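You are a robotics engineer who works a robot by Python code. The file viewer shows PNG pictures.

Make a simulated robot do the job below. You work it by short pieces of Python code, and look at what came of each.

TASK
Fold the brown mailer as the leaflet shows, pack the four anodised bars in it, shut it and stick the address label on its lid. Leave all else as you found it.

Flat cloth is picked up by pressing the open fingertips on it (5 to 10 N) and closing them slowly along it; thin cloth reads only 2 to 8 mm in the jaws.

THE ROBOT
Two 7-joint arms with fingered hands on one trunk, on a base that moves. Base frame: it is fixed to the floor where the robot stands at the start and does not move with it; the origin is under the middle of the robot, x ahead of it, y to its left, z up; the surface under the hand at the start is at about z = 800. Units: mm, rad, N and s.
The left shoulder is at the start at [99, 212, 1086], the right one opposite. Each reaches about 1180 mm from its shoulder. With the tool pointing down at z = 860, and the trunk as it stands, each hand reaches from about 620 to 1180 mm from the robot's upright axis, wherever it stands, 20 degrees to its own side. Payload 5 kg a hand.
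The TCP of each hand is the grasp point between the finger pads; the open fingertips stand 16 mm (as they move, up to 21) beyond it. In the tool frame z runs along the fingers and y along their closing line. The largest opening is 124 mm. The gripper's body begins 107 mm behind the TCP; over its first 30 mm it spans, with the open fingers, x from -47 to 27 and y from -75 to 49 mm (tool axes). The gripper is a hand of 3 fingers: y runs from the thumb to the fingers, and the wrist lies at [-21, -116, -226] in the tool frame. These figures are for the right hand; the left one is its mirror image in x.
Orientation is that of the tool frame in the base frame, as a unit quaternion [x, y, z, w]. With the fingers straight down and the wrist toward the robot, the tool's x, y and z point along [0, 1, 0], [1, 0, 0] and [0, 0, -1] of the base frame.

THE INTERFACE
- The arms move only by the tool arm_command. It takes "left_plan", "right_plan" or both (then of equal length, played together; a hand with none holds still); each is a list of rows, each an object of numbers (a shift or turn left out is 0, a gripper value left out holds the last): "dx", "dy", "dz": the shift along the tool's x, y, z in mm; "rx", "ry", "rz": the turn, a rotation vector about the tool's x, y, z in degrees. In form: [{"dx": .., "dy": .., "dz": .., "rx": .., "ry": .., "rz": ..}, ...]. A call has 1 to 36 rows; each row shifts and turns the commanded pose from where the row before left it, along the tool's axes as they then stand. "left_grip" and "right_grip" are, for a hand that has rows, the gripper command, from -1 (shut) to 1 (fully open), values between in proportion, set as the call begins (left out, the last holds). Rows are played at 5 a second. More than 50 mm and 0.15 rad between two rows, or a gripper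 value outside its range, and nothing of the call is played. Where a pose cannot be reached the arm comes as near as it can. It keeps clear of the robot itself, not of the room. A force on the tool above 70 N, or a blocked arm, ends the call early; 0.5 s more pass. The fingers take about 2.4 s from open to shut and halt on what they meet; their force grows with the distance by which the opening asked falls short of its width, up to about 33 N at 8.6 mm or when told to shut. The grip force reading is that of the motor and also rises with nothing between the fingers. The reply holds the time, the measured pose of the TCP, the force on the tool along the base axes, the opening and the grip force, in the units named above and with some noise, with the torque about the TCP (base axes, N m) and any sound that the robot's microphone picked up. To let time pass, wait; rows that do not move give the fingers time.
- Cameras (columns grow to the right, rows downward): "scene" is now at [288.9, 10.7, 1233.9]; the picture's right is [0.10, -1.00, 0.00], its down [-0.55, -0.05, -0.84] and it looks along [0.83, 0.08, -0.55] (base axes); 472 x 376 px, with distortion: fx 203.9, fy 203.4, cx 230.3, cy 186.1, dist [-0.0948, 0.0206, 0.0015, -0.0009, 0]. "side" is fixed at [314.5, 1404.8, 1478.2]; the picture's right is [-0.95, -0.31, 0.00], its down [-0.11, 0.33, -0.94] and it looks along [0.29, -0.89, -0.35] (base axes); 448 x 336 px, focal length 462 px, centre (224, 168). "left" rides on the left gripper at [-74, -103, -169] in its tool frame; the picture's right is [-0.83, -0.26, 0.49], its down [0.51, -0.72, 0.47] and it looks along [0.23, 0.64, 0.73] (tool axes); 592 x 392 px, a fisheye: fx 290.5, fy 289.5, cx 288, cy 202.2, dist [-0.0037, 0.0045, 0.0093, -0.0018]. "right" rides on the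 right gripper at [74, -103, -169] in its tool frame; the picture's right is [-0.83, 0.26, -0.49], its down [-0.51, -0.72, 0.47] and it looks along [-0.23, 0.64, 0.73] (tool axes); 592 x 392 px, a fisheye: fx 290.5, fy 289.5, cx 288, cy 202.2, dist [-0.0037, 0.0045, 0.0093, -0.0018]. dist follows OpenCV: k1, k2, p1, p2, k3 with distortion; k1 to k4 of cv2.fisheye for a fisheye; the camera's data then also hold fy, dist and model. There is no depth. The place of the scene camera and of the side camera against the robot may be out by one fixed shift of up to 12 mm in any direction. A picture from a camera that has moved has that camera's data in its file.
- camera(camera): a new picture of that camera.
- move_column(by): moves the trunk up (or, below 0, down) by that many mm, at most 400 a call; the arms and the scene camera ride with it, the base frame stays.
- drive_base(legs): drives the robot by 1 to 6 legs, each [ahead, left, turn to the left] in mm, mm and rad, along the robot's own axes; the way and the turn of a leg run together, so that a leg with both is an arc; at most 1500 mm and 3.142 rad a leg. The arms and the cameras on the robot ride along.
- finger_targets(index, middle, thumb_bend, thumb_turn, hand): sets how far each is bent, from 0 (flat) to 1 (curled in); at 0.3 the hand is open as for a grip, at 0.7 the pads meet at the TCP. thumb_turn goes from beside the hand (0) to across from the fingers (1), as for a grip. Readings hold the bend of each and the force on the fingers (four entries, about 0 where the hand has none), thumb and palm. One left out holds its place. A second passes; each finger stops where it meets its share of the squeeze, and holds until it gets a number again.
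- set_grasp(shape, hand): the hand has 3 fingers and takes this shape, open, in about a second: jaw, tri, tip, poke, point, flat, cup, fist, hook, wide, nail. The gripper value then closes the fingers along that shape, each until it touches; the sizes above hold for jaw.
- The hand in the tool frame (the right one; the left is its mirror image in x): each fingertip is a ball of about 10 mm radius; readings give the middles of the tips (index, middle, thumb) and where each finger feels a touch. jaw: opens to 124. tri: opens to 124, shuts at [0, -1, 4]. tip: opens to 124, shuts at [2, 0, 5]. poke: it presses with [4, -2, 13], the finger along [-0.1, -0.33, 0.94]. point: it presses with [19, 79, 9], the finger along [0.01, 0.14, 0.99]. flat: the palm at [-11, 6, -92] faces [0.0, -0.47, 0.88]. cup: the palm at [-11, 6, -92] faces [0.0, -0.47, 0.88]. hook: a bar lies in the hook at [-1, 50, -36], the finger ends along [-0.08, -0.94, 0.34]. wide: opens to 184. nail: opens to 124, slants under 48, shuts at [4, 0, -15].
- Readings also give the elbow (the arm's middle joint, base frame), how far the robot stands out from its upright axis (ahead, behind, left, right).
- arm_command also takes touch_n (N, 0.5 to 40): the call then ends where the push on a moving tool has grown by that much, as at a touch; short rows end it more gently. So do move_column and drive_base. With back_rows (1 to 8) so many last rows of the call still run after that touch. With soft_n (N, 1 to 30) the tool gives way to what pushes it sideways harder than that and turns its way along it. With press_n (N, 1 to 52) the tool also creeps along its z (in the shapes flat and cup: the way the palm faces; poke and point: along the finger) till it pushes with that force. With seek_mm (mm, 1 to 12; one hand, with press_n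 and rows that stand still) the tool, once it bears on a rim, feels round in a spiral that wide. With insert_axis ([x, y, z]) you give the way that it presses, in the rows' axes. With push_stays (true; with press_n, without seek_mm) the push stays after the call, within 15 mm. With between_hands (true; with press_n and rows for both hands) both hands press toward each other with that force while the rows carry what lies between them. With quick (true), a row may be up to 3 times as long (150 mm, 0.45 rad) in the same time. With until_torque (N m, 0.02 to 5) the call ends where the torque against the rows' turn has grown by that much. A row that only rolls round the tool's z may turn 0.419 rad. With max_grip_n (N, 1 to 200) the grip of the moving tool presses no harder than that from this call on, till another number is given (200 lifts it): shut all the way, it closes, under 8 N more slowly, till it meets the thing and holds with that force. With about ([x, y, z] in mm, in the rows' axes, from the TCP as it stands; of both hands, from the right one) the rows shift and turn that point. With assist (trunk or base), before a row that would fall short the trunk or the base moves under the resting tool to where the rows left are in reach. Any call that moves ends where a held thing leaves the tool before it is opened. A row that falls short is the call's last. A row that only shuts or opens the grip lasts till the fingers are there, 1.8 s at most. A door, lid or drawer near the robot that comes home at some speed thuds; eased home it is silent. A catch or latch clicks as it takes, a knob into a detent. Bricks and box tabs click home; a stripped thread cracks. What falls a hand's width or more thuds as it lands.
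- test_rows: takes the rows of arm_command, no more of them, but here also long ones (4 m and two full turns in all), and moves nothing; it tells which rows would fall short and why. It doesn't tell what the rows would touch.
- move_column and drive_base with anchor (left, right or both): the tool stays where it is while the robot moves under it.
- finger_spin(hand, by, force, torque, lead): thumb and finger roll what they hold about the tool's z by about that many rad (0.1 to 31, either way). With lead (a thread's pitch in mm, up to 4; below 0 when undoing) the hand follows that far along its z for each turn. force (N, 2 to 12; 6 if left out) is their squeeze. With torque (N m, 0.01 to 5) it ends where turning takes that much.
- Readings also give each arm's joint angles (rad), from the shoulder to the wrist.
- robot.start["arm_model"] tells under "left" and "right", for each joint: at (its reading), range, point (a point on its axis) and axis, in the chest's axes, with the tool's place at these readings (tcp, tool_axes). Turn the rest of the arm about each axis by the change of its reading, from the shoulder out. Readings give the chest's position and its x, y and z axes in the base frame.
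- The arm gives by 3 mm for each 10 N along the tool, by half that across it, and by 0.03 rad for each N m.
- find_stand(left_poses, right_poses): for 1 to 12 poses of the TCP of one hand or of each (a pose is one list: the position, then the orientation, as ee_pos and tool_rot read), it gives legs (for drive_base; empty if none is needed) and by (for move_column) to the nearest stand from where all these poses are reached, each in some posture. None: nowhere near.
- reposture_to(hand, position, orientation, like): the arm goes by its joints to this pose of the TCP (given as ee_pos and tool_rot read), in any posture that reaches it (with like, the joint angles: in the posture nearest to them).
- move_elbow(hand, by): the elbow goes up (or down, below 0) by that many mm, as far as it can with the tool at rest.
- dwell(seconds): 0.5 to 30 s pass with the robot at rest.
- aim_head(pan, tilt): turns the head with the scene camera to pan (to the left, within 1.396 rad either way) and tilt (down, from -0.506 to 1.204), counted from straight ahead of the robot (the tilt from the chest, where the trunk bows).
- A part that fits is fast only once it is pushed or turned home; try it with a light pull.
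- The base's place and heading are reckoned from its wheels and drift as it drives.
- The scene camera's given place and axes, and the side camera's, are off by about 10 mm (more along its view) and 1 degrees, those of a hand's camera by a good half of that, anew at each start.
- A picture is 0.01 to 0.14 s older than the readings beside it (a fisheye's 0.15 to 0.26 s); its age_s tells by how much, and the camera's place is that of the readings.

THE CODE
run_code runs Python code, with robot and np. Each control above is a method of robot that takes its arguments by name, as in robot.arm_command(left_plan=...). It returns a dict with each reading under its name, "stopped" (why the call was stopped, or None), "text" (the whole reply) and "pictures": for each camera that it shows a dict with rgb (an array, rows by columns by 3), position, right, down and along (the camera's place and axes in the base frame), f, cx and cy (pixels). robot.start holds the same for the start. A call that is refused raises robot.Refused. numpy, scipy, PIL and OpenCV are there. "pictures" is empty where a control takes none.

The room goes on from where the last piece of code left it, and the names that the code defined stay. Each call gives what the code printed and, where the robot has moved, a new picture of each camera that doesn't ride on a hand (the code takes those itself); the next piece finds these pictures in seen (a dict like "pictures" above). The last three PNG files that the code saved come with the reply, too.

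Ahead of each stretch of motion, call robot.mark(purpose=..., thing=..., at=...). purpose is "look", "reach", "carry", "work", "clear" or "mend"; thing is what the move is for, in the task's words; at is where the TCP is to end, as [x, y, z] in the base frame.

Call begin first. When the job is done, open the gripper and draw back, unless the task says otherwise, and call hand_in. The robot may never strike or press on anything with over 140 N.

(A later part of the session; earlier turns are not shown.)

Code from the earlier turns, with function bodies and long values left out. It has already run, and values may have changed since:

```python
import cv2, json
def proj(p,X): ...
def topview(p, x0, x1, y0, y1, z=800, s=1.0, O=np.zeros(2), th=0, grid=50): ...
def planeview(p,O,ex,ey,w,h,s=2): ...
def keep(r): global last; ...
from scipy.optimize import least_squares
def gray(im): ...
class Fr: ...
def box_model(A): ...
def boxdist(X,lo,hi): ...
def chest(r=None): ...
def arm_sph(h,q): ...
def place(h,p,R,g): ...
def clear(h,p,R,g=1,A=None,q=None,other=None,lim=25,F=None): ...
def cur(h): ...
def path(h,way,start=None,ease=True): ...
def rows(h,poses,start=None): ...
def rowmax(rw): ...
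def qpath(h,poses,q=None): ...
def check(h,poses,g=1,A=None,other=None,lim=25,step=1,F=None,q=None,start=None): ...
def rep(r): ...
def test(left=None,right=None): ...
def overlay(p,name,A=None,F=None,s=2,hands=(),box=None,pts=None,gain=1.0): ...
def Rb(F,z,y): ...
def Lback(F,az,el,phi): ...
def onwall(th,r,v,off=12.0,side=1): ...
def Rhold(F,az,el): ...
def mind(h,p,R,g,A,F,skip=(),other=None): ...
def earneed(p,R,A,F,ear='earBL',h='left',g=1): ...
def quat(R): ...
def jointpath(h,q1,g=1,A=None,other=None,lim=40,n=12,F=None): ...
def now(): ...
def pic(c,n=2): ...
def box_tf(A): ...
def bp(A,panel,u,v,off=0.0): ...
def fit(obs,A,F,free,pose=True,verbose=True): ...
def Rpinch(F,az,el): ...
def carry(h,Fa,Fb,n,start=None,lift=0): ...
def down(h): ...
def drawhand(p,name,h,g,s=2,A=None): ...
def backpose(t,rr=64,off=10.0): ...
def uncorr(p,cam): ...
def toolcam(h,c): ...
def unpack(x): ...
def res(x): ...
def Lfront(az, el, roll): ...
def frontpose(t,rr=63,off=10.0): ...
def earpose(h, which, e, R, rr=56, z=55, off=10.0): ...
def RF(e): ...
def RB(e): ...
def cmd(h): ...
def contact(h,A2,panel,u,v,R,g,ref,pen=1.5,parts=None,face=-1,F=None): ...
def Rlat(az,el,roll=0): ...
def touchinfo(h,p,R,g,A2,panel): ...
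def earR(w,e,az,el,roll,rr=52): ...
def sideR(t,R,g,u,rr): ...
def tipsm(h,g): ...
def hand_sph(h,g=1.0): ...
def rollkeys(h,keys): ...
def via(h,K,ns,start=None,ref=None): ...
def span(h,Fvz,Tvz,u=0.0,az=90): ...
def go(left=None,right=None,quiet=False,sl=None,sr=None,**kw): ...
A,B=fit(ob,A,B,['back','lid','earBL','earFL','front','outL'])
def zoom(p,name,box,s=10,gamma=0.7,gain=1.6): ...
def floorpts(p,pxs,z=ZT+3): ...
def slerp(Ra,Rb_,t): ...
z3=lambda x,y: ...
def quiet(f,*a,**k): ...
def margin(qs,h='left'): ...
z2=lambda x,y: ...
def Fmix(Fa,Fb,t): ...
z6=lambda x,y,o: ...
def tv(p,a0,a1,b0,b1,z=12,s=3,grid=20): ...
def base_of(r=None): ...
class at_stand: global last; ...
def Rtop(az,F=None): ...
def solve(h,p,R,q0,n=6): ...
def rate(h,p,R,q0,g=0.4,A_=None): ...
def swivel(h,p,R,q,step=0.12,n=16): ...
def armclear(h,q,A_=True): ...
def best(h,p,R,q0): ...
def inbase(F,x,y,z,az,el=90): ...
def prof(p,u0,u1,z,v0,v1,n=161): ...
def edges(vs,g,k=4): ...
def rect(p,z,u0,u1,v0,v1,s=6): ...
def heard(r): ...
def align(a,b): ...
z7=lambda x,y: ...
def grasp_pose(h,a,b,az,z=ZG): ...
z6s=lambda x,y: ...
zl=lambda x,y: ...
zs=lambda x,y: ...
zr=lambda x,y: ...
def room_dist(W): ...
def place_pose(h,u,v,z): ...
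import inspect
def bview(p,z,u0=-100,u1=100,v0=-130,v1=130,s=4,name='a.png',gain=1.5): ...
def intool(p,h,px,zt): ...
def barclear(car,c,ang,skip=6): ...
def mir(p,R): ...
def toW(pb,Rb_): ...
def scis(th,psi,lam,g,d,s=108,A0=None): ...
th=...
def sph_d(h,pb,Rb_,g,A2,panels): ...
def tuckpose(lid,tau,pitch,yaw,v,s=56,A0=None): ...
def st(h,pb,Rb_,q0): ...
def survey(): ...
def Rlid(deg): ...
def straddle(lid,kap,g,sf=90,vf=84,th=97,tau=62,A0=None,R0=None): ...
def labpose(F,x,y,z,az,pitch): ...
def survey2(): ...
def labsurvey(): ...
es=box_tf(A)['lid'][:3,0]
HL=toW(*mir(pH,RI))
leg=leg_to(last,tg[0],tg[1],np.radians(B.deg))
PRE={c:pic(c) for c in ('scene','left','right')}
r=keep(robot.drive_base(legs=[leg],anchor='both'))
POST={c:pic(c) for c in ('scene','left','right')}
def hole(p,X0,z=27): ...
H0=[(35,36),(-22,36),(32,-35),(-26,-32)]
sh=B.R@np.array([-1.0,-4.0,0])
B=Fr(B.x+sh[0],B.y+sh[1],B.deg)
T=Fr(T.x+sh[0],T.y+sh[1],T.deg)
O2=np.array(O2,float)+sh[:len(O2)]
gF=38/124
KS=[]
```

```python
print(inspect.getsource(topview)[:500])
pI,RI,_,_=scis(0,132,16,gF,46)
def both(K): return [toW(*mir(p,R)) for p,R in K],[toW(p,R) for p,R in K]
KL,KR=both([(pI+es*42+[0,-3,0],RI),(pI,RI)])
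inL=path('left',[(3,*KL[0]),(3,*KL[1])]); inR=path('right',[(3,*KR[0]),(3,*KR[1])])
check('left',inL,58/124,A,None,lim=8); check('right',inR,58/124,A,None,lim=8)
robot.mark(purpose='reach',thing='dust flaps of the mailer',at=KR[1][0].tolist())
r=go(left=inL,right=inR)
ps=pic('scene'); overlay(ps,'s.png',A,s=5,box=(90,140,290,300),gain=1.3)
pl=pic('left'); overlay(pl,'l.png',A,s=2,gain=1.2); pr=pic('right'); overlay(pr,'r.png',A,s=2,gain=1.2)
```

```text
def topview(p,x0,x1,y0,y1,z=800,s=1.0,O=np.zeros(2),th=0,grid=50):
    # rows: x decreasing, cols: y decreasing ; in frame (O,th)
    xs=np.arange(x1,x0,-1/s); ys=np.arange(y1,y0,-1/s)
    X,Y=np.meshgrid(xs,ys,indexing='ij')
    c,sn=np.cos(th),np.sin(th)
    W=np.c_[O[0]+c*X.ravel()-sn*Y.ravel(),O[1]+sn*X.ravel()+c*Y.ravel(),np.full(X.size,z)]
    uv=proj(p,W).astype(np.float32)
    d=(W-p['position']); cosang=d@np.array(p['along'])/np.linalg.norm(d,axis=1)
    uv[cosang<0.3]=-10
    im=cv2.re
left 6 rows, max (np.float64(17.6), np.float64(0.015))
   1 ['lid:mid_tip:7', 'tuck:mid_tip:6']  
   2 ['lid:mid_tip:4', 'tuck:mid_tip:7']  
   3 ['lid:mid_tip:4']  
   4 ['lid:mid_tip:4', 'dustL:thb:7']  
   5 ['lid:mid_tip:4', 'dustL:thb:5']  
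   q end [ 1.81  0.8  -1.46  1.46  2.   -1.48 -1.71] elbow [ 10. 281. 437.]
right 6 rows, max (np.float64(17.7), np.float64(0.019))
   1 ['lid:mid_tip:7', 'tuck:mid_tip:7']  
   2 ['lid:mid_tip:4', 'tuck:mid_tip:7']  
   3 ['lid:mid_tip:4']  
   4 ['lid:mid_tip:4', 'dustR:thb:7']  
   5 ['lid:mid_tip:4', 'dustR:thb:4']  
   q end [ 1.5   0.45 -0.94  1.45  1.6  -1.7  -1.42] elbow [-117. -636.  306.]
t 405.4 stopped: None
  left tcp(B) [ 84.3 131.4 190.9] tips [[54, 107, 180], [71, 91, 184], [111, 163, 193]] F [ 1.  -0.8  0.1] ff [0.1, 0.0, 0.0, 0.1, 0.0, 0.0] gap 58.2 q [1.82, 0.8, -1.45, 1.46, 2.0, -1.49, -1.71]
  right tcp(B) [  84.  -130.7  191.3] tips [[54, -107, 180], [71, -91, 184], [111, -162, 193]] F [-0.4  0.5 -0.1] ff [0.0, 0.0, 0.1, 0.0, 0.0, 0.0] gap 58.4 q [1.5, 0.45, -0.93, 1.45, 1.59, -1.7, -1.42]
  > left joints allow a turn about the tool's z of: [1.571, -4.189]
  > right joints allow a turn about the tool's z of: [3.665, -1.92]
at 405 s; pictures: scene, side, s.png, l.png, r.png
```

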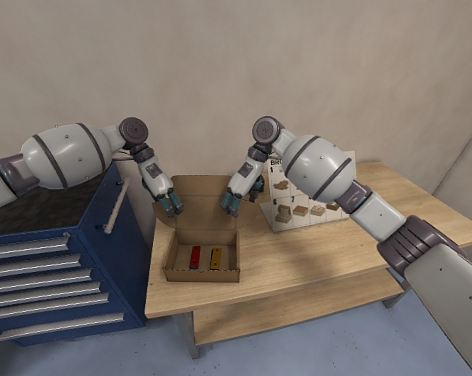

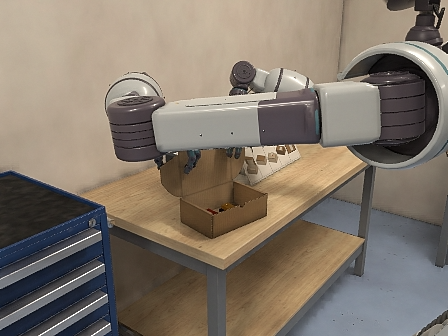

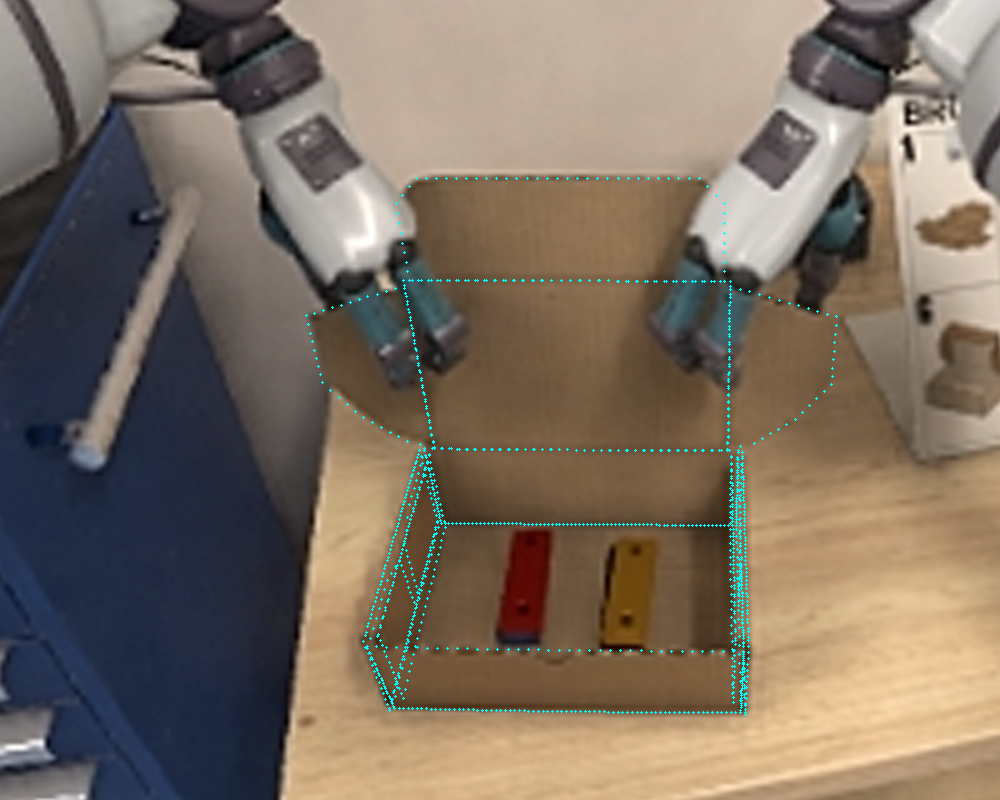

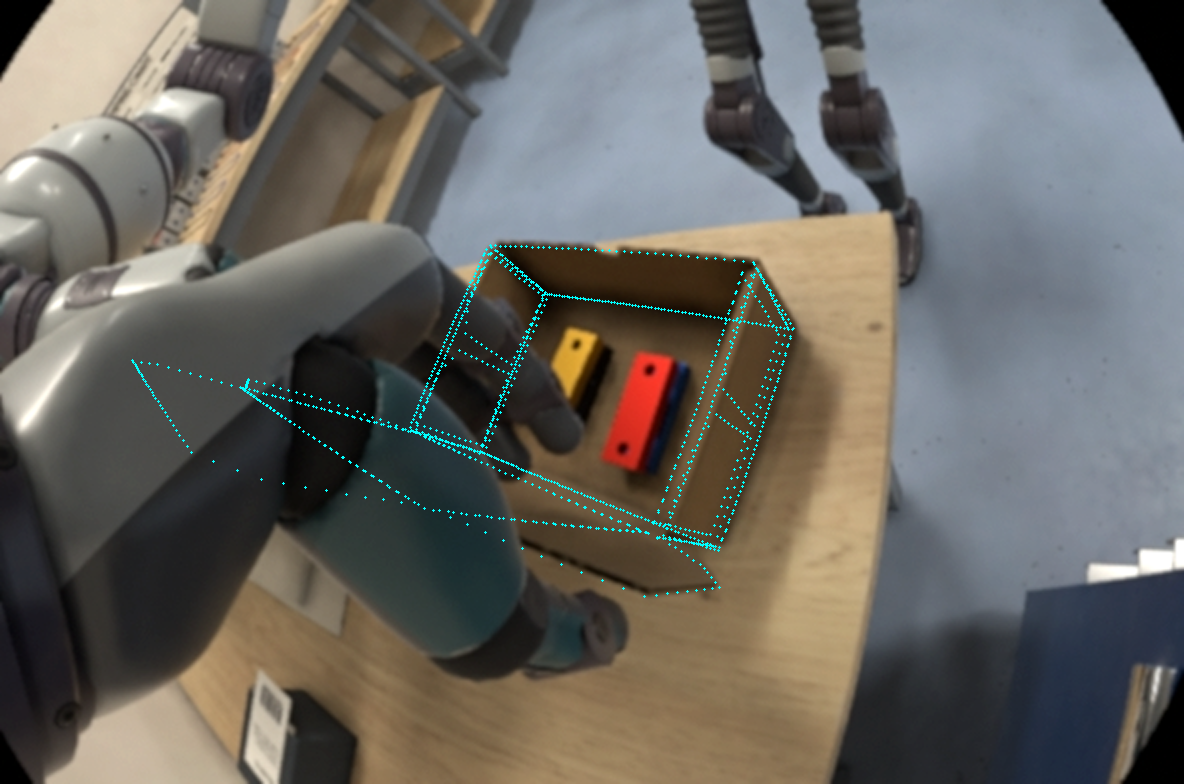

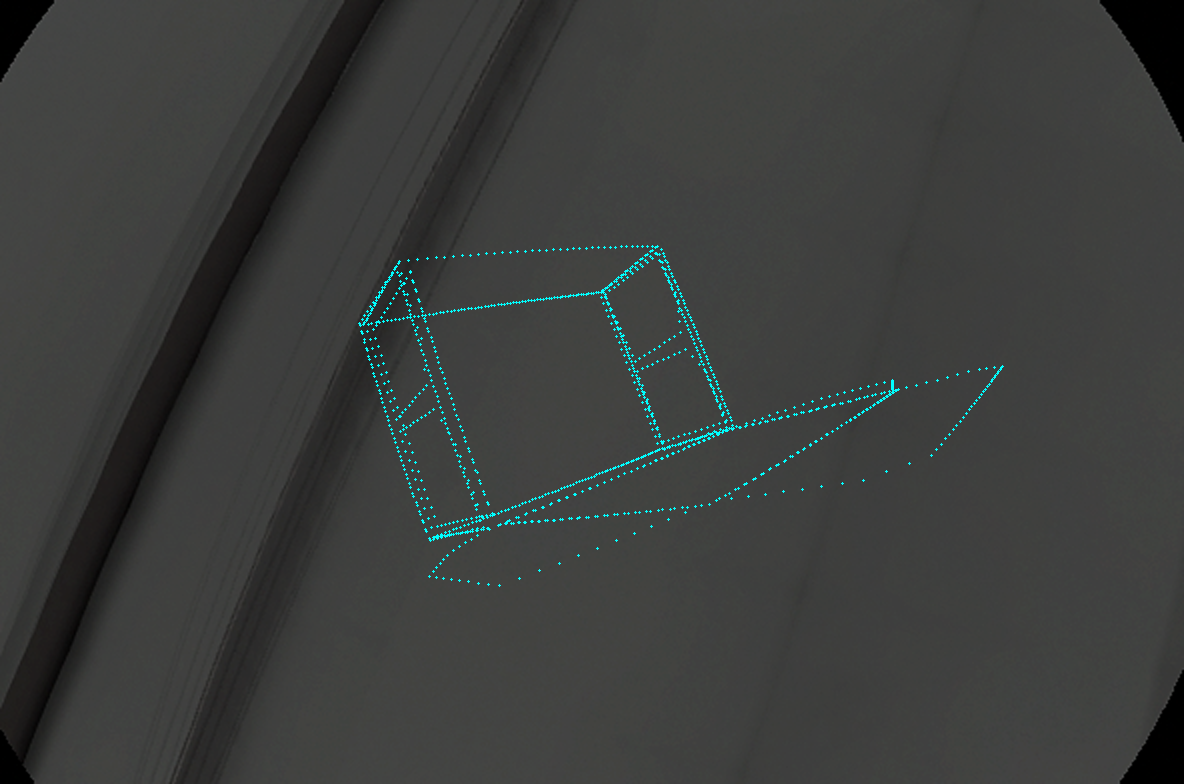

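```python
th=np.radians(T.deg)
KL,KR=both([(p,R) for p,R,_ in KS[1:]])
ns=[3,2,2,2,2,2,2]
fL=path('left',[(n,*k) for n,k in zip(ns,KL)],ease=False); fR=path('right',[(n,*k) for n,k in zip(ns,KR)],ease=False)
fL+= [fL[-1]]*3; fR+=[fR[-1]]*3
check('left',fL,gF,None,[place('right',p,R,gF)[0] for p,R in fR],lim=30); check('right',fR,gF,None,None,lim=20)
assert rowmax(rows('left',fL))[1]<0.15 and rowmax(rows('right',fR))[1]<0.15
robot.mark(purpose='work',thing='dust flaps of the mailer',at=KR[-1][0].tolist())
r=go(left=fL,right=fR,left_grip=38/92-1,right_grip=38/62-1)
A2=KS[-1][2]
ps=pic('scene'); overlay(ps,'s.png',A2,s=5,box=(90,140,290,300),gain=1.3)
pl=pic('left'); overlay(pl,'l.png',A2,s=2,gain=1.2); pr=pic('right'); overlay(pr,'r.png',A2,s=2,gain=1.2)
```

```text
left 18 rows, max (np.float64(6.7), np.float64(0.126))
   q end [ 1.79  1.06 -1.5   1.96  1.48 -0.75 -0.38] elbow [-67. 379. 441.]
right 18 rows, max (np.float64(6.7), np.float64(0.126))
   q end [ 1.27  0.57 -0.83  1.96  1.   -1.26 -0.21] elbow [-197. -674.  235.]
t 408.9 stopped: stopped in row 16 (right hand): the held thing left the tool; the commanded pose is now the measured one
  left tcp(B) [ 48.   93.1 203. ] tips [[51, 68, 198], [71, 76, 205], [40, 120, 196]] F [0.4 0.8 1.1] ff [0.0, 0.0, 0.0, 0.0, 1.6, 0.0] gap 31.8 q [1.78, 1.07, -1.5, 1.95, 1.5, -0.74, -0.41]
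  right tcp(B) [ 47.6 -92.2 204.2] tips [[51, -63, 200], [73, -72, 206], [37, -121, 196]] F [ 0.6 -2.   0.6] ff [0.0, 0.9, 0.0, 0.0, 1.7, 0.0] gap 37.9 q [1.26, 0.58, -0.83, 1.96, 1.01, -1.25, -0.23]
  > left_touch: [-, -, [-3.7, -20.4, 3.2]]
  > right_touch: [-, [-24.6, 49.2, -2.6], [3.3, -23.0, 3.0]]
  > left joints allow a turn about the tool's z of: [2.967, -2.793]
  > right joints allow a turn about the tool's z of: [1.745, -3.142]
  > stopped in row 16 (right hand): the held thing left the tool; the commanded pose is now the measured one
at 409 s; pictures: scene, side, s.png, l.png, r.png
```

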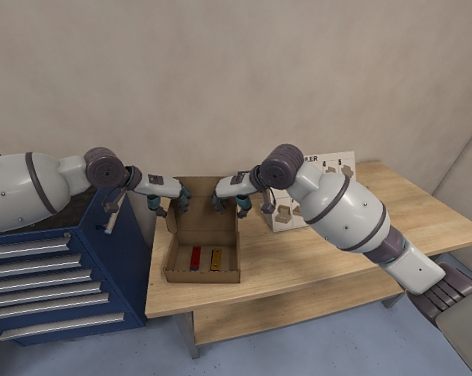

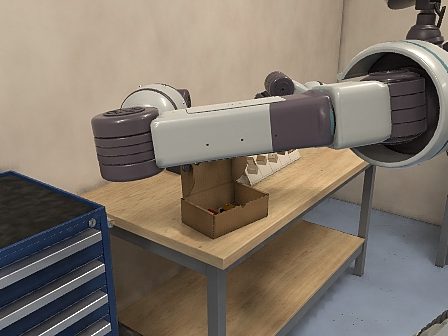

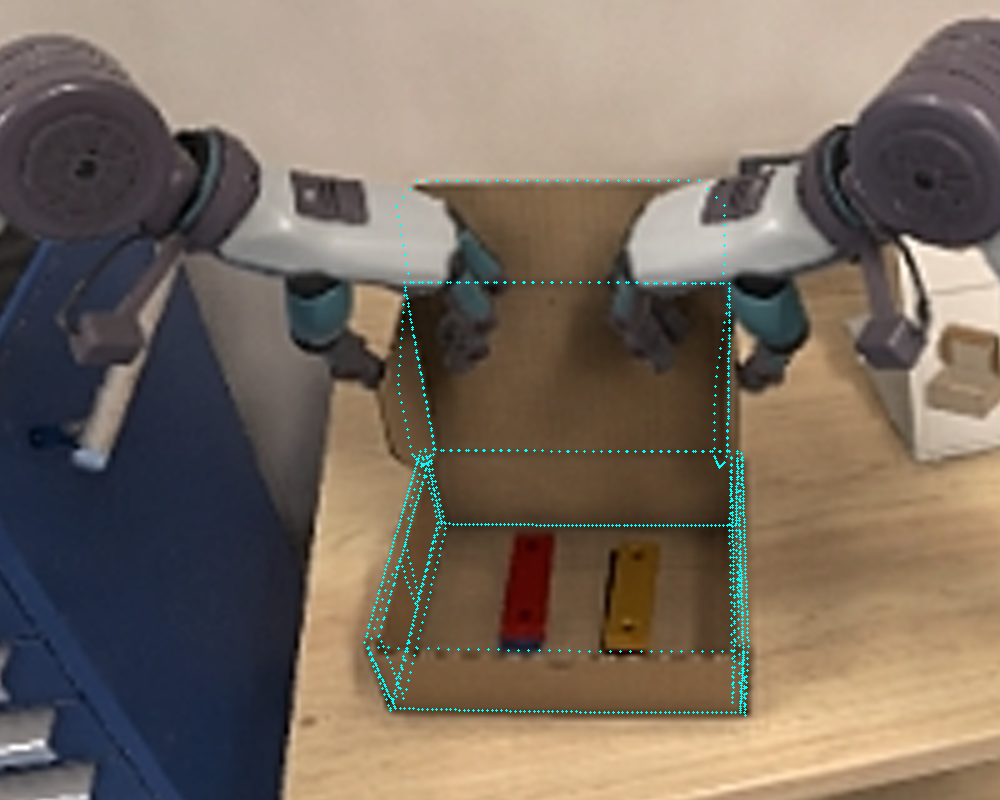

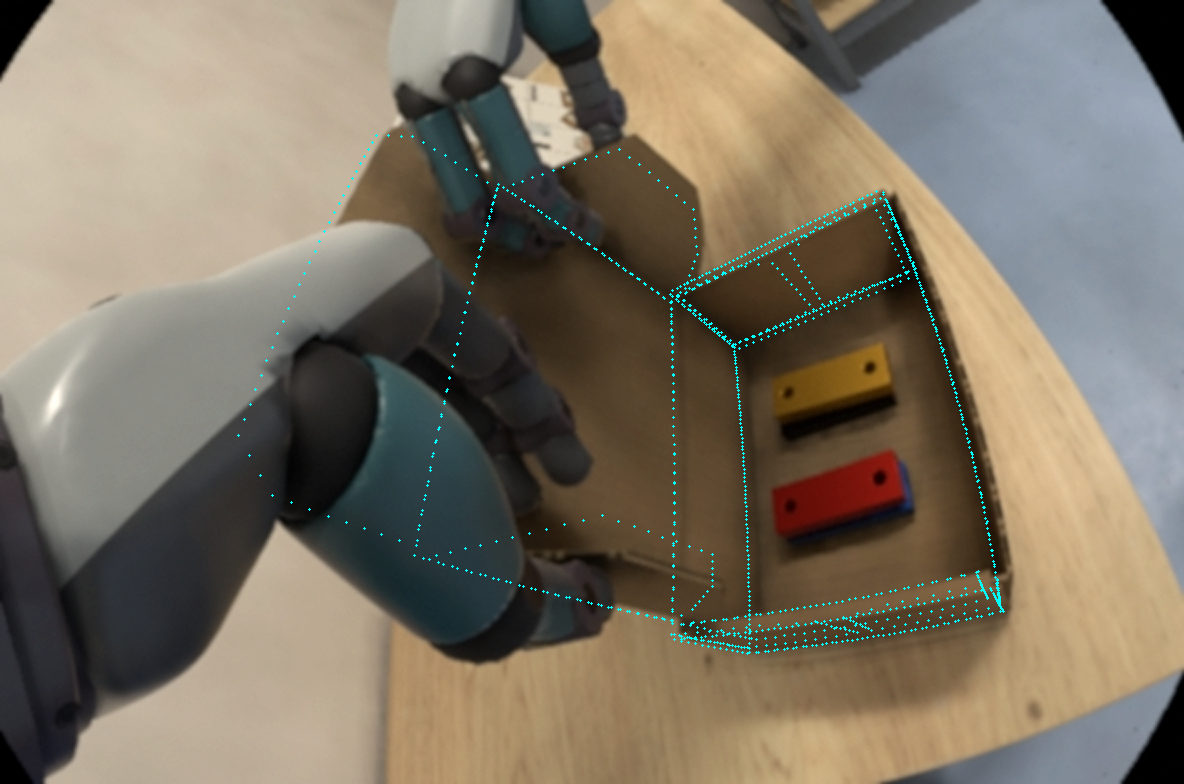

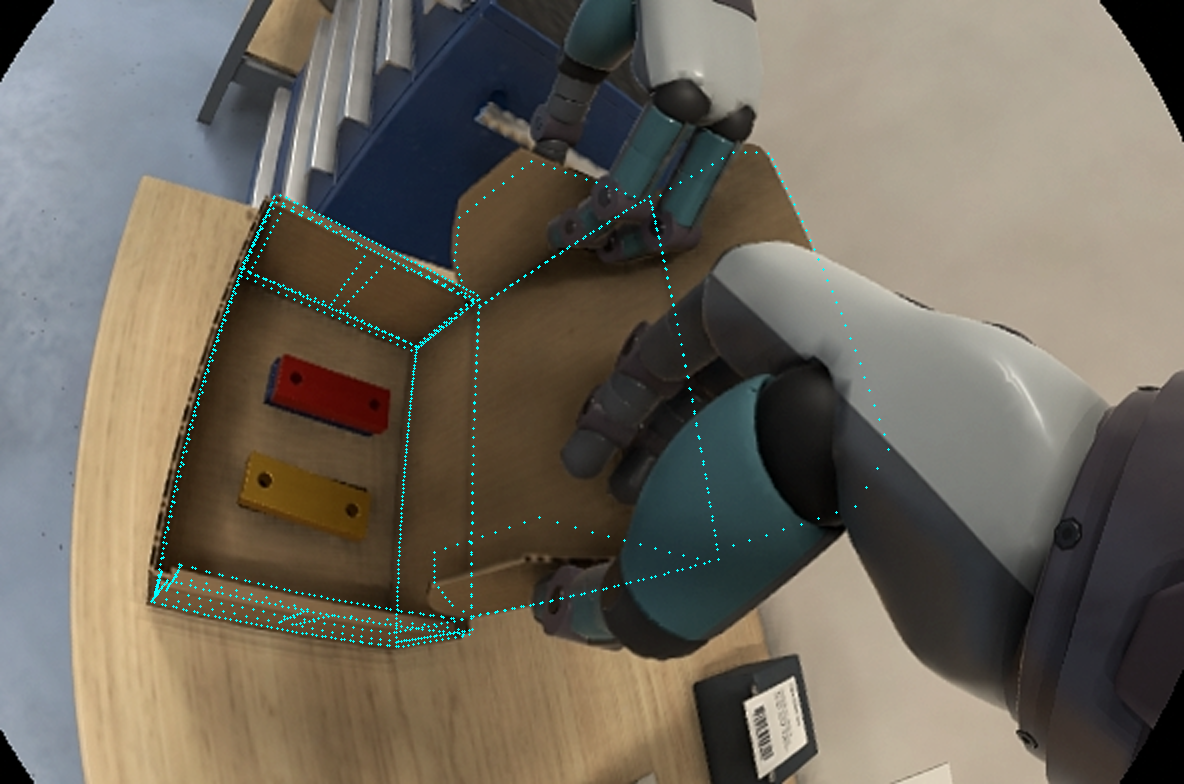

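```python
gS=46/124
Ar=dict(A,dustL=60,dustR=60)
pe,Re,_=KS[-1]
pe=pe+[-3,0,0]
K0=[(pe,Re),(pe+[0,-22,12],Re),(pe+[0,-38,62],Re)]
KL,KR=both(K0)
pt,Rt,_=tuckpose(-3,0,72,18,-15); pt=pt+[-3,0,0]
preT=toW(pt+[0,0,48],Rt)
ps0,Rs0,_=straddle(-3,0,gS); preS=(ps0+[-3,-62,12],Rs0)
preSL=toW(*mir(*preS))
relR=path('right',[(2,*KR[0]),(3,*KR[1]),(3,*KR[2]),(4,B.w([45,-85,345]),slerp(KR[2][1],preT[1],0.45)),(5,*preT)])
relL=path('left',[(2,*KL[0]),(3,*KL[1]),(3,*KL[2]),(4,B.w([55,180,255]),slerp(KL[2][1],preSL[1],0.5)),(5,*preSL)])
As=[dict(A,dustL=t,dustR=t) for t in [92,97,92,80,72,62]+[60]*11]
check('right',relR,40/124,As,[place('left',p,R,gF)[0] for p,R in relL],lim=10); check('left',relL,40/124,As,None,lim=10)
q=qpath('right',relR)[-1][0]
for lid,tau,pitch in ((-3,0,72),(-8,25,62),(-14,50,53),(-22,92,45)):
    p,R,A2=tuckpose(lid,tau,pitch,18,-15,A0=Ar); q,t=st('right',p,R,q); o=sph_d('right',p,R,3/124,A2,['lid','tuck','dustR','dustL'])
    print(lid,tau,np.round(p),t,np.round(q,2),{k[0]+':'+k[1]:round(x) for k,x in o.items() if x<12})
```

```text
right 17 rows, max (np.float64(27.8), np.float64(0.179))
   0 ['lid:mid:7', 'tuck:mid:9', 'dustR:thb_tip:-1']  
   1 ['lid:mid:9', 'dustR:thb_tip:-1']  
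   2 ['lid:mid:9', 'dustR:thb_tip:-1']  
   3 ['lid:mid:9', 'dustR:thb_tip:-3']  
   4 ['lid:mid:10', 'tuck:mid:10', 'dustR:thb_tip:-4']  
   5 ['dustR:thb_tip:-7']  
   q end [ 1.29  0.3  -0.74  2.02  0.33 -1.57  1.01] elbow [-132. -568.  217.]
left 17 rows, max (np.float64(23.1), np.float64(0.191))
   0 ['lid:mid:7', 'tuck:mid:8', 'dustL:thb_tip:-1']  
   1 ['lid:mid:9', 'dustL:thb_tip:-1']  
   2 ['lid:mid:9', 'dustL:thb_tip:-1']  
   3 ['lid:mid:9', 'dustL:thb_tip:-3']  
   4 ['lid:mid:10', 'tuck:mid:10', 'dustL:thb_tip:-4']  
   5 ['dustL:thb_tip:-4']  
   q end [ 1.61  1.16 -1.44  1.67  2.2  -0.63 -0.12] elbow [-112.  413.  415.]
-3 0 [ 99. -17. 291.] j4:0.50 [ 1.22  0.32 -0.76  2.01  0.28 -1.49  1.02] {'tuck:idx': -2, 'tuck:mid': 1, 'tuck:thb': 0}
-8 25 [ 91. -17. 287.] j4:0.43 [ 1.15  0.36 -0.81  2.08  0.11 -1.37  1.04] {'tuck:idx': -1, 'tuck:mid': 1, 'tuck:thb': 1}
-14 50 [ 89. -17. 275.] j4:0.40 [ 1.08  0.39 -0.85  2.11 -0.09 -1.23  1.08] {'tuck:idx': 0, 'tuck:mid': 0, 'tuck:thb': 1}
-22 92 [ 87. -17. 242.] j4:0.42 [ 0.98  0.41 -0.88  2.09 -0.32 -1.06  1.15] {'tuck:idx': 0, 'tuck:mid': -3, 'tuck:thb': 0}
at 409 s; pictures: none, as the robot has not moved
```

```python
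relR=path('right',[(2,*KR[0]),(3,*KR[1]),(3,*KR[2]),(5,B.w([45,-85,345]),slerp(KR[2][1],preT[1],0.45)),(7,*preT)])
relL=path('left',[(2,*KL[0]),(3,*KL[1]),(3,*KL[2]),(5,B.w([55,180,255]),slerp(KL[2][1],preSL[1],0.45)),(7,*preSL)])
print(rowmax(rows('left',relL)),rowmax(rows('right',relR)))
robot.mark(purpose='work',thing='dust flaps of the mailer',at=KR[0][0].tolist())
r=go(left=relL[:8],right=relR[:8])
if not r['stopped']:
    robot.mark(purpose='reach',thing='tuck flap of the mailer',at=toW(pt,Rt)[0].tolist())
    r=go(left=relL[8:],right=relR[8:],sl=relL[7],sr=relR[7],left_grip=48/92-1,right_grip=44/62-1)
ps=pic('scene'); overlay(ps,'s.png',Ar,s=5,box=(90,140,290,300),gain=1.3)
pl=pic('left'); overlay(pl,'l.png',Ar,s=2,gain=1.2); pr=pic('right'); overlay(pr,'r.png',Ar,s=2,gain=1.2)
```

```text
(np.float64(23.1), np.float64(0.137)) (np.float64(22.0), np.float64(0.143))
t 411.4 stopped: None
  left tcp(B) [ 45.5 122.7 265.9] tips [[50, 93, 262], [71, 100, 266], [35, 149, 260]] F [-0.2  0.9  0.3] ff [0.1, 0.0, 0.1, 0.0, 0.0, 0.0] gap 39.4 q [1.83, 1.12, -1.42, 1.96, 1.61, -0.85, -0.47]
  right tcp(B) [  46.3 -121.6  266.2] tips [[50, -93, 262], [72, -101, 268], [37, -149, 260]] F [ 0.1 -0.4 -0.4] ff [0.0, 0.1, 0.0, 0.1, 0.0, 0.0] gap 38.3 q [1.32, 0.62, -0.77, 1.99, 1.1, -1.32, -0.22]
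  > left joints allow a turn about the tool's z of: [2.967, -2.967]
  > right joints allow a turn about the tool's z of: [1.571, -3.142]
t 414.2 stopped: None
  left tcp(B) [ 73.5 170.3 181.7] tips [[102, 149, 186], [109, 164, 172], [42, 181, 177]] F [0.3 0.8 0.6] ff [0.1, 0.0, 0.1, 0.1, 0.0, 0.1] gap 47.0 q [1.6, 1.16, -1.42, 1.67, 2.18, -0.64, -0.11]
  right tcp(B) [ 96.7 -16.4 337.7] tips [[127, -8, 345], [129, -29, 338], [66, -15, 325]] F [-0.1  0.4 -1.4] ff [0.0, 0.0, 0.0, 0.0, 0.0, 0.1] gap 44.1 q [1.28, 0.29, -0.72, 2.01, 0.33, -1.57, 1.0]
  > left joints allow a turn about the tool's z of: [2.793, -3.491]
  > right joints allow a turn about the tool's z of: [0.698, -4.189]
at 414 s; pictures: scene, side, s.png, l.png, r.png
```

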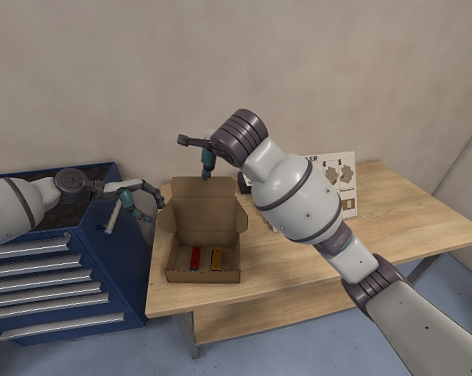

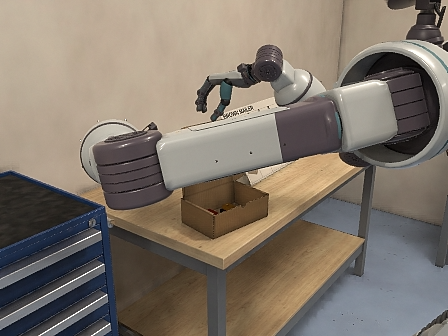

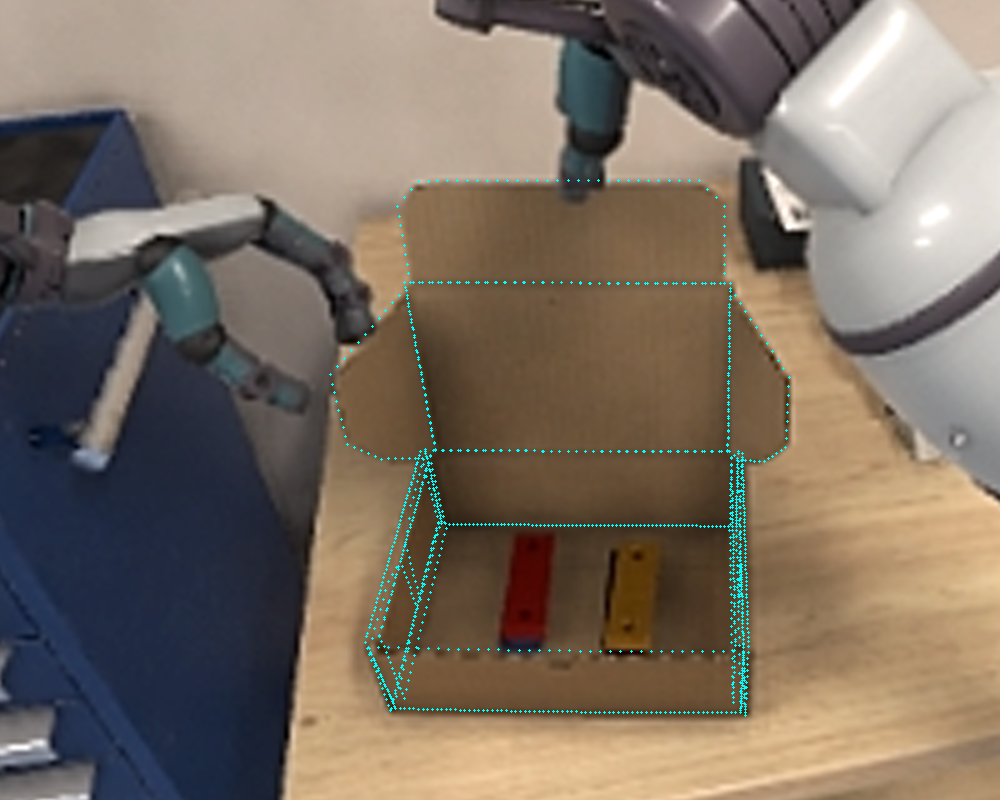

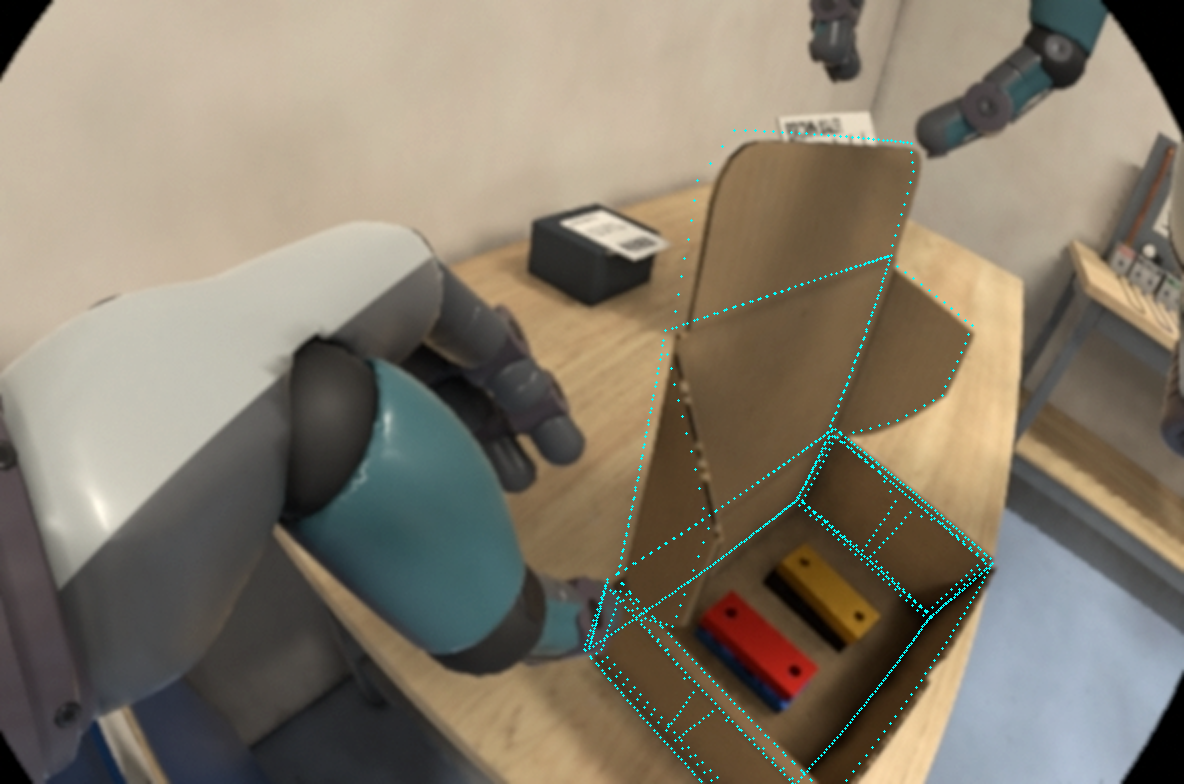

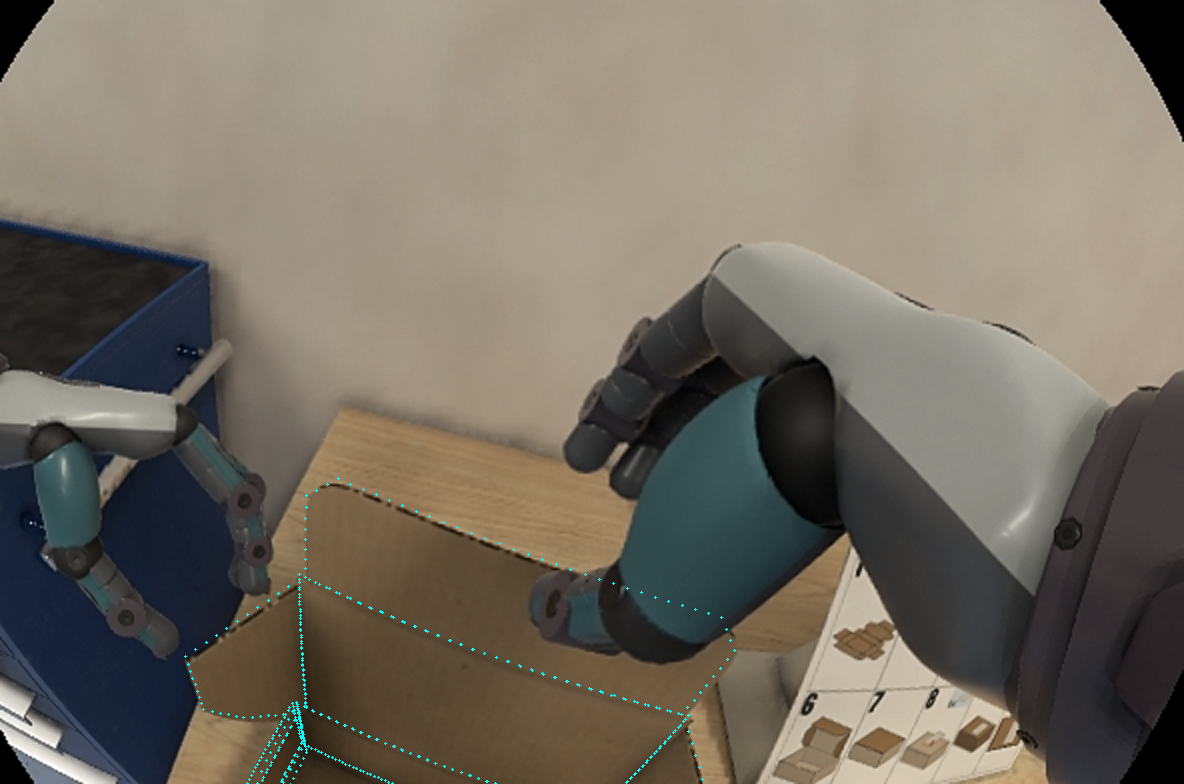

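```python
from scipy.ndimage import map_coordinates
def efit(sets,A0,F0,free,pose=True,w=(5,3,2),verbose=True):
    "sets: (picture,[(panel,(u0,v0),(u1,v1)),...]); fits the model to the nearest picture edges"
    def un(x):
        A2=dict(A0); A2.update(zip(free,x[3:])); return A2,(Fr(*x[:3]) if pose else F0)
    x=np.r_[F0.x,F0.y,F0.deg,[A0.get(k,0) for k in free]].astype(float); x0=x.copy()
    def pts(A2,F2,p,E):
        M=box_tf(A2); o=[]
        for pn,a,b in E:
            t=np.linspace(0.1,0.9,8)[:,None]; uv=np.array(a)*(1-t)+np.array(b)*t
            o.append(F2.w(np.c_[uv,np.full(8,1.5),np.ones(8)]@M[pn].T[:,:3]))
        return [proj(p,X) for X in o]
    for ww in w:
        A2,F2=un(x); obs=[]
        for p,E in sets:
            im=cv2.GaussianBlur(np.log(p['rgb'].astype(np.float32)+12),(0,0),0.7); oo=[]
            for q in pts(A2,F2,p,E):
                tg=np.gradient(q,axis=0); nn=np.c_[-tg[:,1],tg[:,0]]/np.linalg.norm(tg,axis=1)[:,None]
                k=ww*(0.6 if p['rgb'].shape[1]<500 else 1); ts=np.arange(-k-0.5,k+0.51,0.1)
                P=q[:,None,:]+ts[None,:,None]*nn[:,None,:]
                pf=np.stack([map_coordinates(im[...,c],[P[...,1],P[...,0]],order=3,mode='nearest') for c in range(3)],-1)
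                g=np.linalg.norm(pf[:,10:]-pf[:,:-10],axis=2); j=g.argmax(1)
                oo.append((q+ts[5:-5][j][:,None]*nn,nn,np.clip(g.max(1)/0.12,0,1)))
            obs.append(oo)
        def f(x):
            A2,F2=un(x); e=[]
            for (p,E),oo in zip(sets,obs):
                for q,(t,nn,wt) in zip(pts(A2,F2,p,E),oo): e.append(((q-t)*nn).sum(1)*wt)
            return np.r_[np.concatenate(e),(x-x0)*0.02]
        s=least_squares(f,x,loss='soft_l1',f_scale=0.7); x=s.x
    A2,F2=un(x)
    if verbose: print('shift',np.round(F0.l(F2.o)[:2],1),round(F2.deg-F0.deg,2),{k:round(float(A2[k]),1) for k in free},'res',np.round(s.fun[:-len(x)].reshape(-1,8).mean(1),1))
    return A2,F2
ES=[('tuck',(383,88),(383,20)),('tuck',(383,-20),(383,-88)),('tuck',(315,104),(365,104)),('tuck',(315,-104),(365,-104)),('dustR',(303,-108),(278,-180)),('dustR',(278,-180),(220,-180)),('dustL',(303,108),(278,180)),('dustL',(220,180),(188,156)),('outR',(-79,-200),(79,-200)),('front',(-76,115),(-76,-115)),('front',(-80,115.5),(-159,115.5))]
EL=[('tuck',(315,104),(365,104)),('tuck',(383,88),(383,30)),('dustR',(303,-108),(278,-180)),('dustR',(278,-180),(220,-180)),('dustR',(220,-180),(188,-156)),('dustL',(303,108),(278,180)),('outR',(-79,-200),(79,-200)),('front',(-159,-110),(-159,-20)),('front',(-159,110),(-159,20))]
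ER=[('tuck',(383,88),(383,0)),('tuck',(315,104),(365,104)),('dustL',(303,108),(278,180)),('dustL',(278,180),(220,180)),('dustL',(220,180),(188,156))]
A1,B1=efit([(ps,ES),(pl,EL),(pr,ER)],Ar,B,['lid','tuck','dustL','dustR'],w=(7,4,3))
overlay(ps,'s.png',A1,F=B1,s=5,box=(90,140,290,300),gain=1.3); overlay(pl,'l.png',A1,F=B1,s=2,gain=1.2)
```

```text
shift [-3.9 -2.7] 0.31 {'lid': -3.1, 'tuck': -0.3, 'dustL': 57.9, 'dustR': 60.8} res [ 0.1  0.2 -0.2 -0.6 -0.3 -0.  -0.1  0.4 -0.1  0.1  1.3 -1.3 -2.8 -2.9 -0.3 -0.1 -0.2  1.   0.2 -0.2  1.3  0.1 -0.1  0.2  0.6]
at 414 s; pictures: s.png, l.png
```

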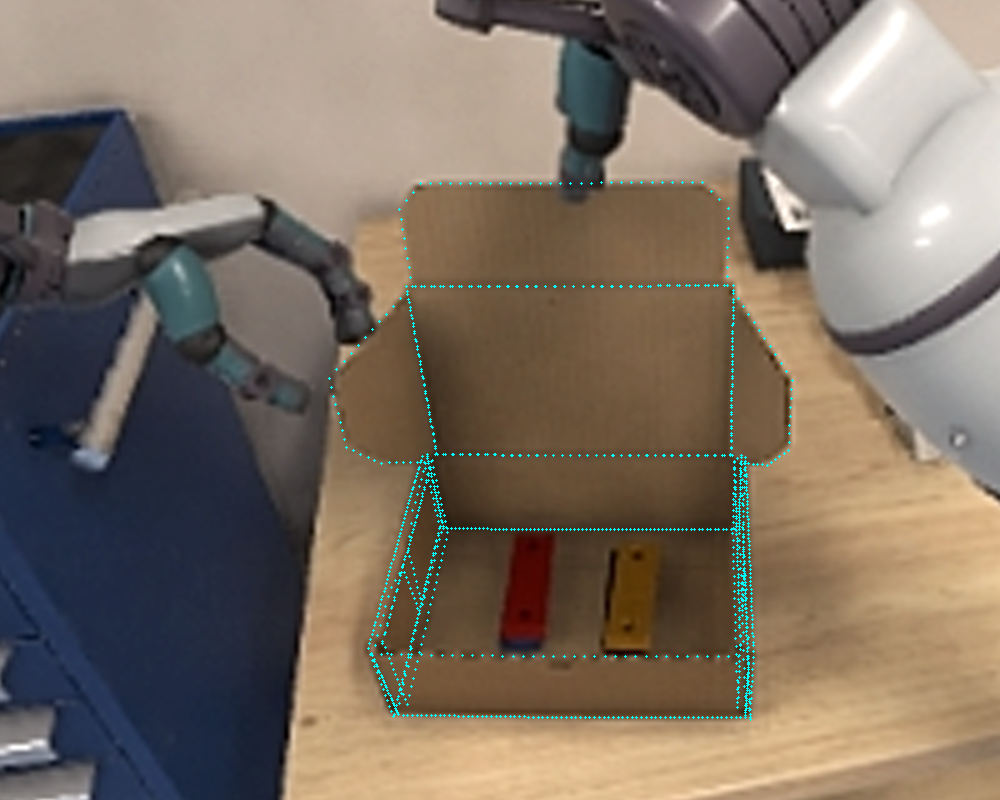

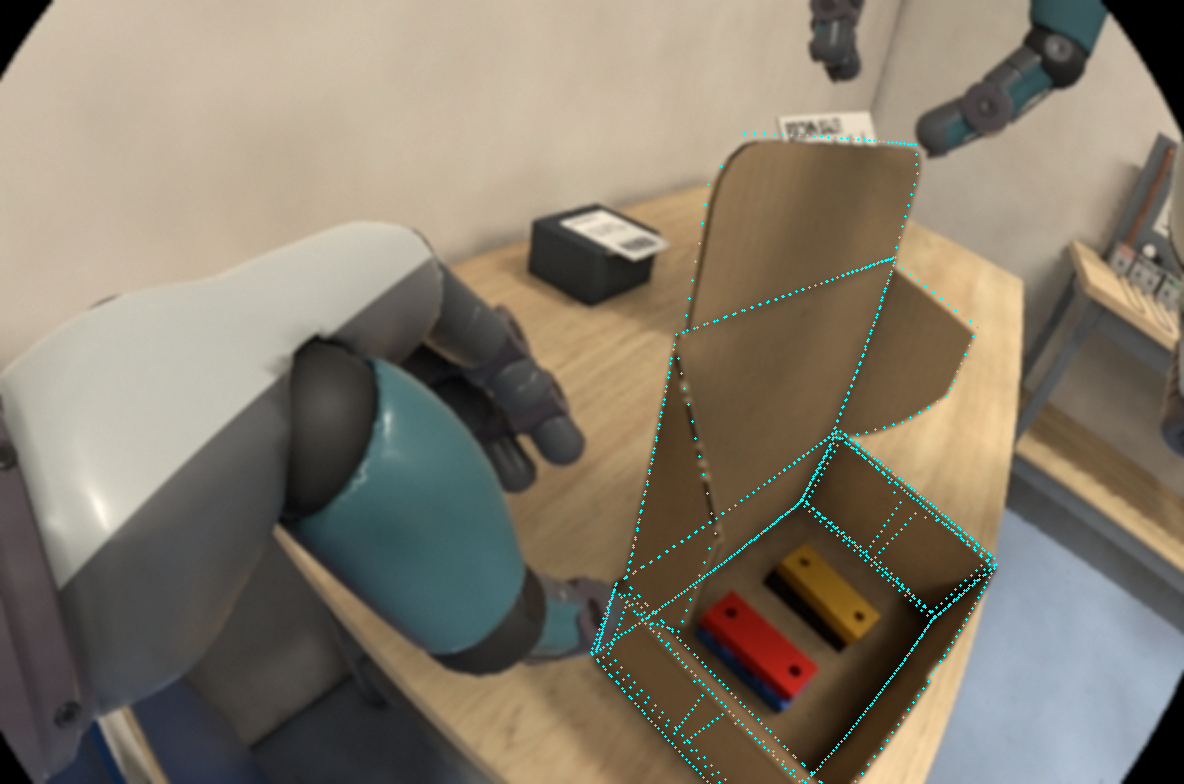

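```python
A,B=A1,B1; PG=box_model(A)
TK=[tuckpose(l,t,pi_,18,-13,s=55) for l,t,pi_ in ((-3,0,72),(-9,26,61),(-15,52,52),(-19,73,47),(-22,93,45))]
P_=[toW(p,R) for p,R,_ in TK]
robot.mark(purpose='reach',thing='tuck flap of the mailer',at=P_[0][0].tolist())
r=go(right=path('right',[(3,*P_[0])]),quiet=True)
r=go(right=[P_[0]]*5,right_grip=-1,max_grip_n=10,sr=P_[0])
pl=pic('left'); overlay(pl,'l.png',A,s=2,gain=1.2)
```

```text
t 418.7 stopped: None
  left tcp(B) [ 78.5 172.5 181.8] tips [[107, 151, 186], [114, 166, 172], [47, 184, 177]] F [ 0.5 -0.1 -0.3] ff [0.0, 0.0, 0.0, 0.0, 0.0, 0.1] gap 47.0 q [1.6, 1.16, -1.42, 1.67, 2.18, -0.64, -0.11]
  right tcp(B) [ 97.8 -14.6 289.6] tips [[107, -6, 291], [107, -28, 282], [87, -14, 283]] F [-1.2  0.8 -0.3] ff [4.5, 3.3, 0.0, 0.1, 8.1, 0.1] gap 0.6 q [1.21, 0.32, -0.76, 2.02, 0.29, -1.5, 1.01]
  > left_mean force: [0.14, -0.1, 0.01]
  > right_mean force: [-0.1, 0.05, 0.06]
  > right_touch: [[9.4, 2.1, 2.0], [-14.7, -1.2, 1.8], [-0.9, -3.6, 5.9]]
  > right joints allow a turn about the tool's z of: [0.698, -4.189]
at 419 s; pictures: scene, side, l.png
```

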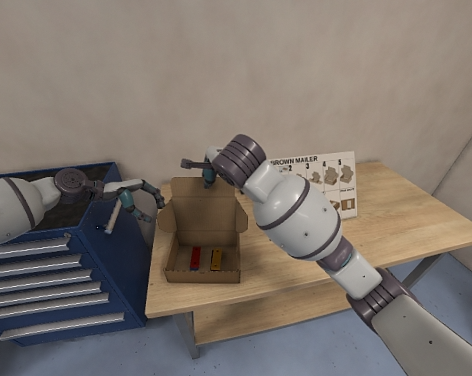

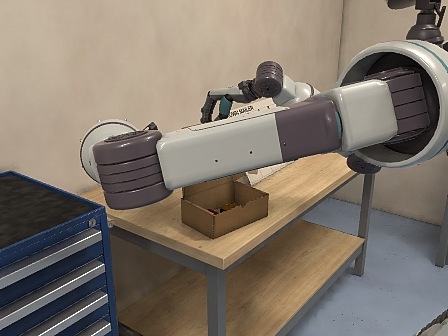

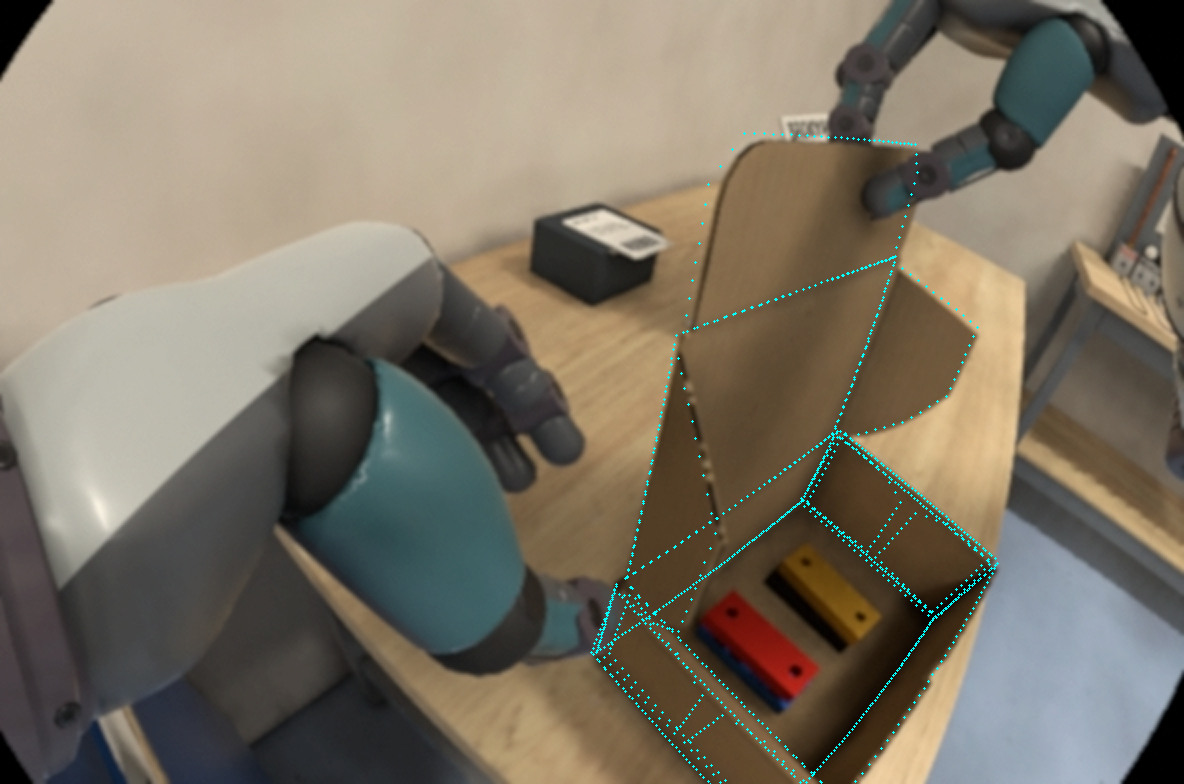

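```python
robot.mark(purpose='work',thing='tuck flap of the mailer',at=P_[-1][0].tolist())
r=go(right=path('right',[(4,*P_[1])],ease=False))
pl=pic('left')
EL2=[('tuck',(315,104),(365,104)),('tuck',(383,88),(383,30)),('dustR',(303,-108),(278,-180)),('dustR',(278,-180),(220,-180)),('dustL',(303,108),(278,180))]
A2,_=efit([(pl,EL2)],TK[1][2],B,['lid','tuck'],pose=False,w=(12,6,3))
overlay(pl,'l.png',A2,s=2,gain=1.2)
```

```text
t 420.0 stopped: None
  left tcp(B) [ 77.8 172.4 182. ] tips [[106, 151, 186], [114, 166, 172], [46, 184, 177]] F [-0.1 -0.3  0.6] ff [0.1, 0.0, 0.0, 0.0, 0.1, 0.1] gap 47.0 q [1.6, 1.16, -1.42, 1.67, 2.18, -0.64, -0.11]
  right tcp(B) [ 94.2 -15.2 288.5] tips [[104, -5, 292], [105, -29, 283], [86, -13, 281]] F [0.  1.3 4.2] ff [6.7, 3.8, 0.0, 0.0, 10.9, 0.1] gap 0.5 q [1.14, 0.36, -0.8, 2.09, 0.09, -1.35, 1.03]
  > right_touch: [[9.0, 5.2, 1.1], [-14.8, 0.6, 1.3], [-1.2, -3.7, 6.8]]
  > right joints allow a turn about the tool's z of: [1.396, -4.538]
shift [0. 0.] 0.0 {'lid': -4.2, 'tuck': 9.1} res [ 0.4 -0.5 -2.9  1.2 -0.5]
at 420 s; pictures: scene, side, l.png
```

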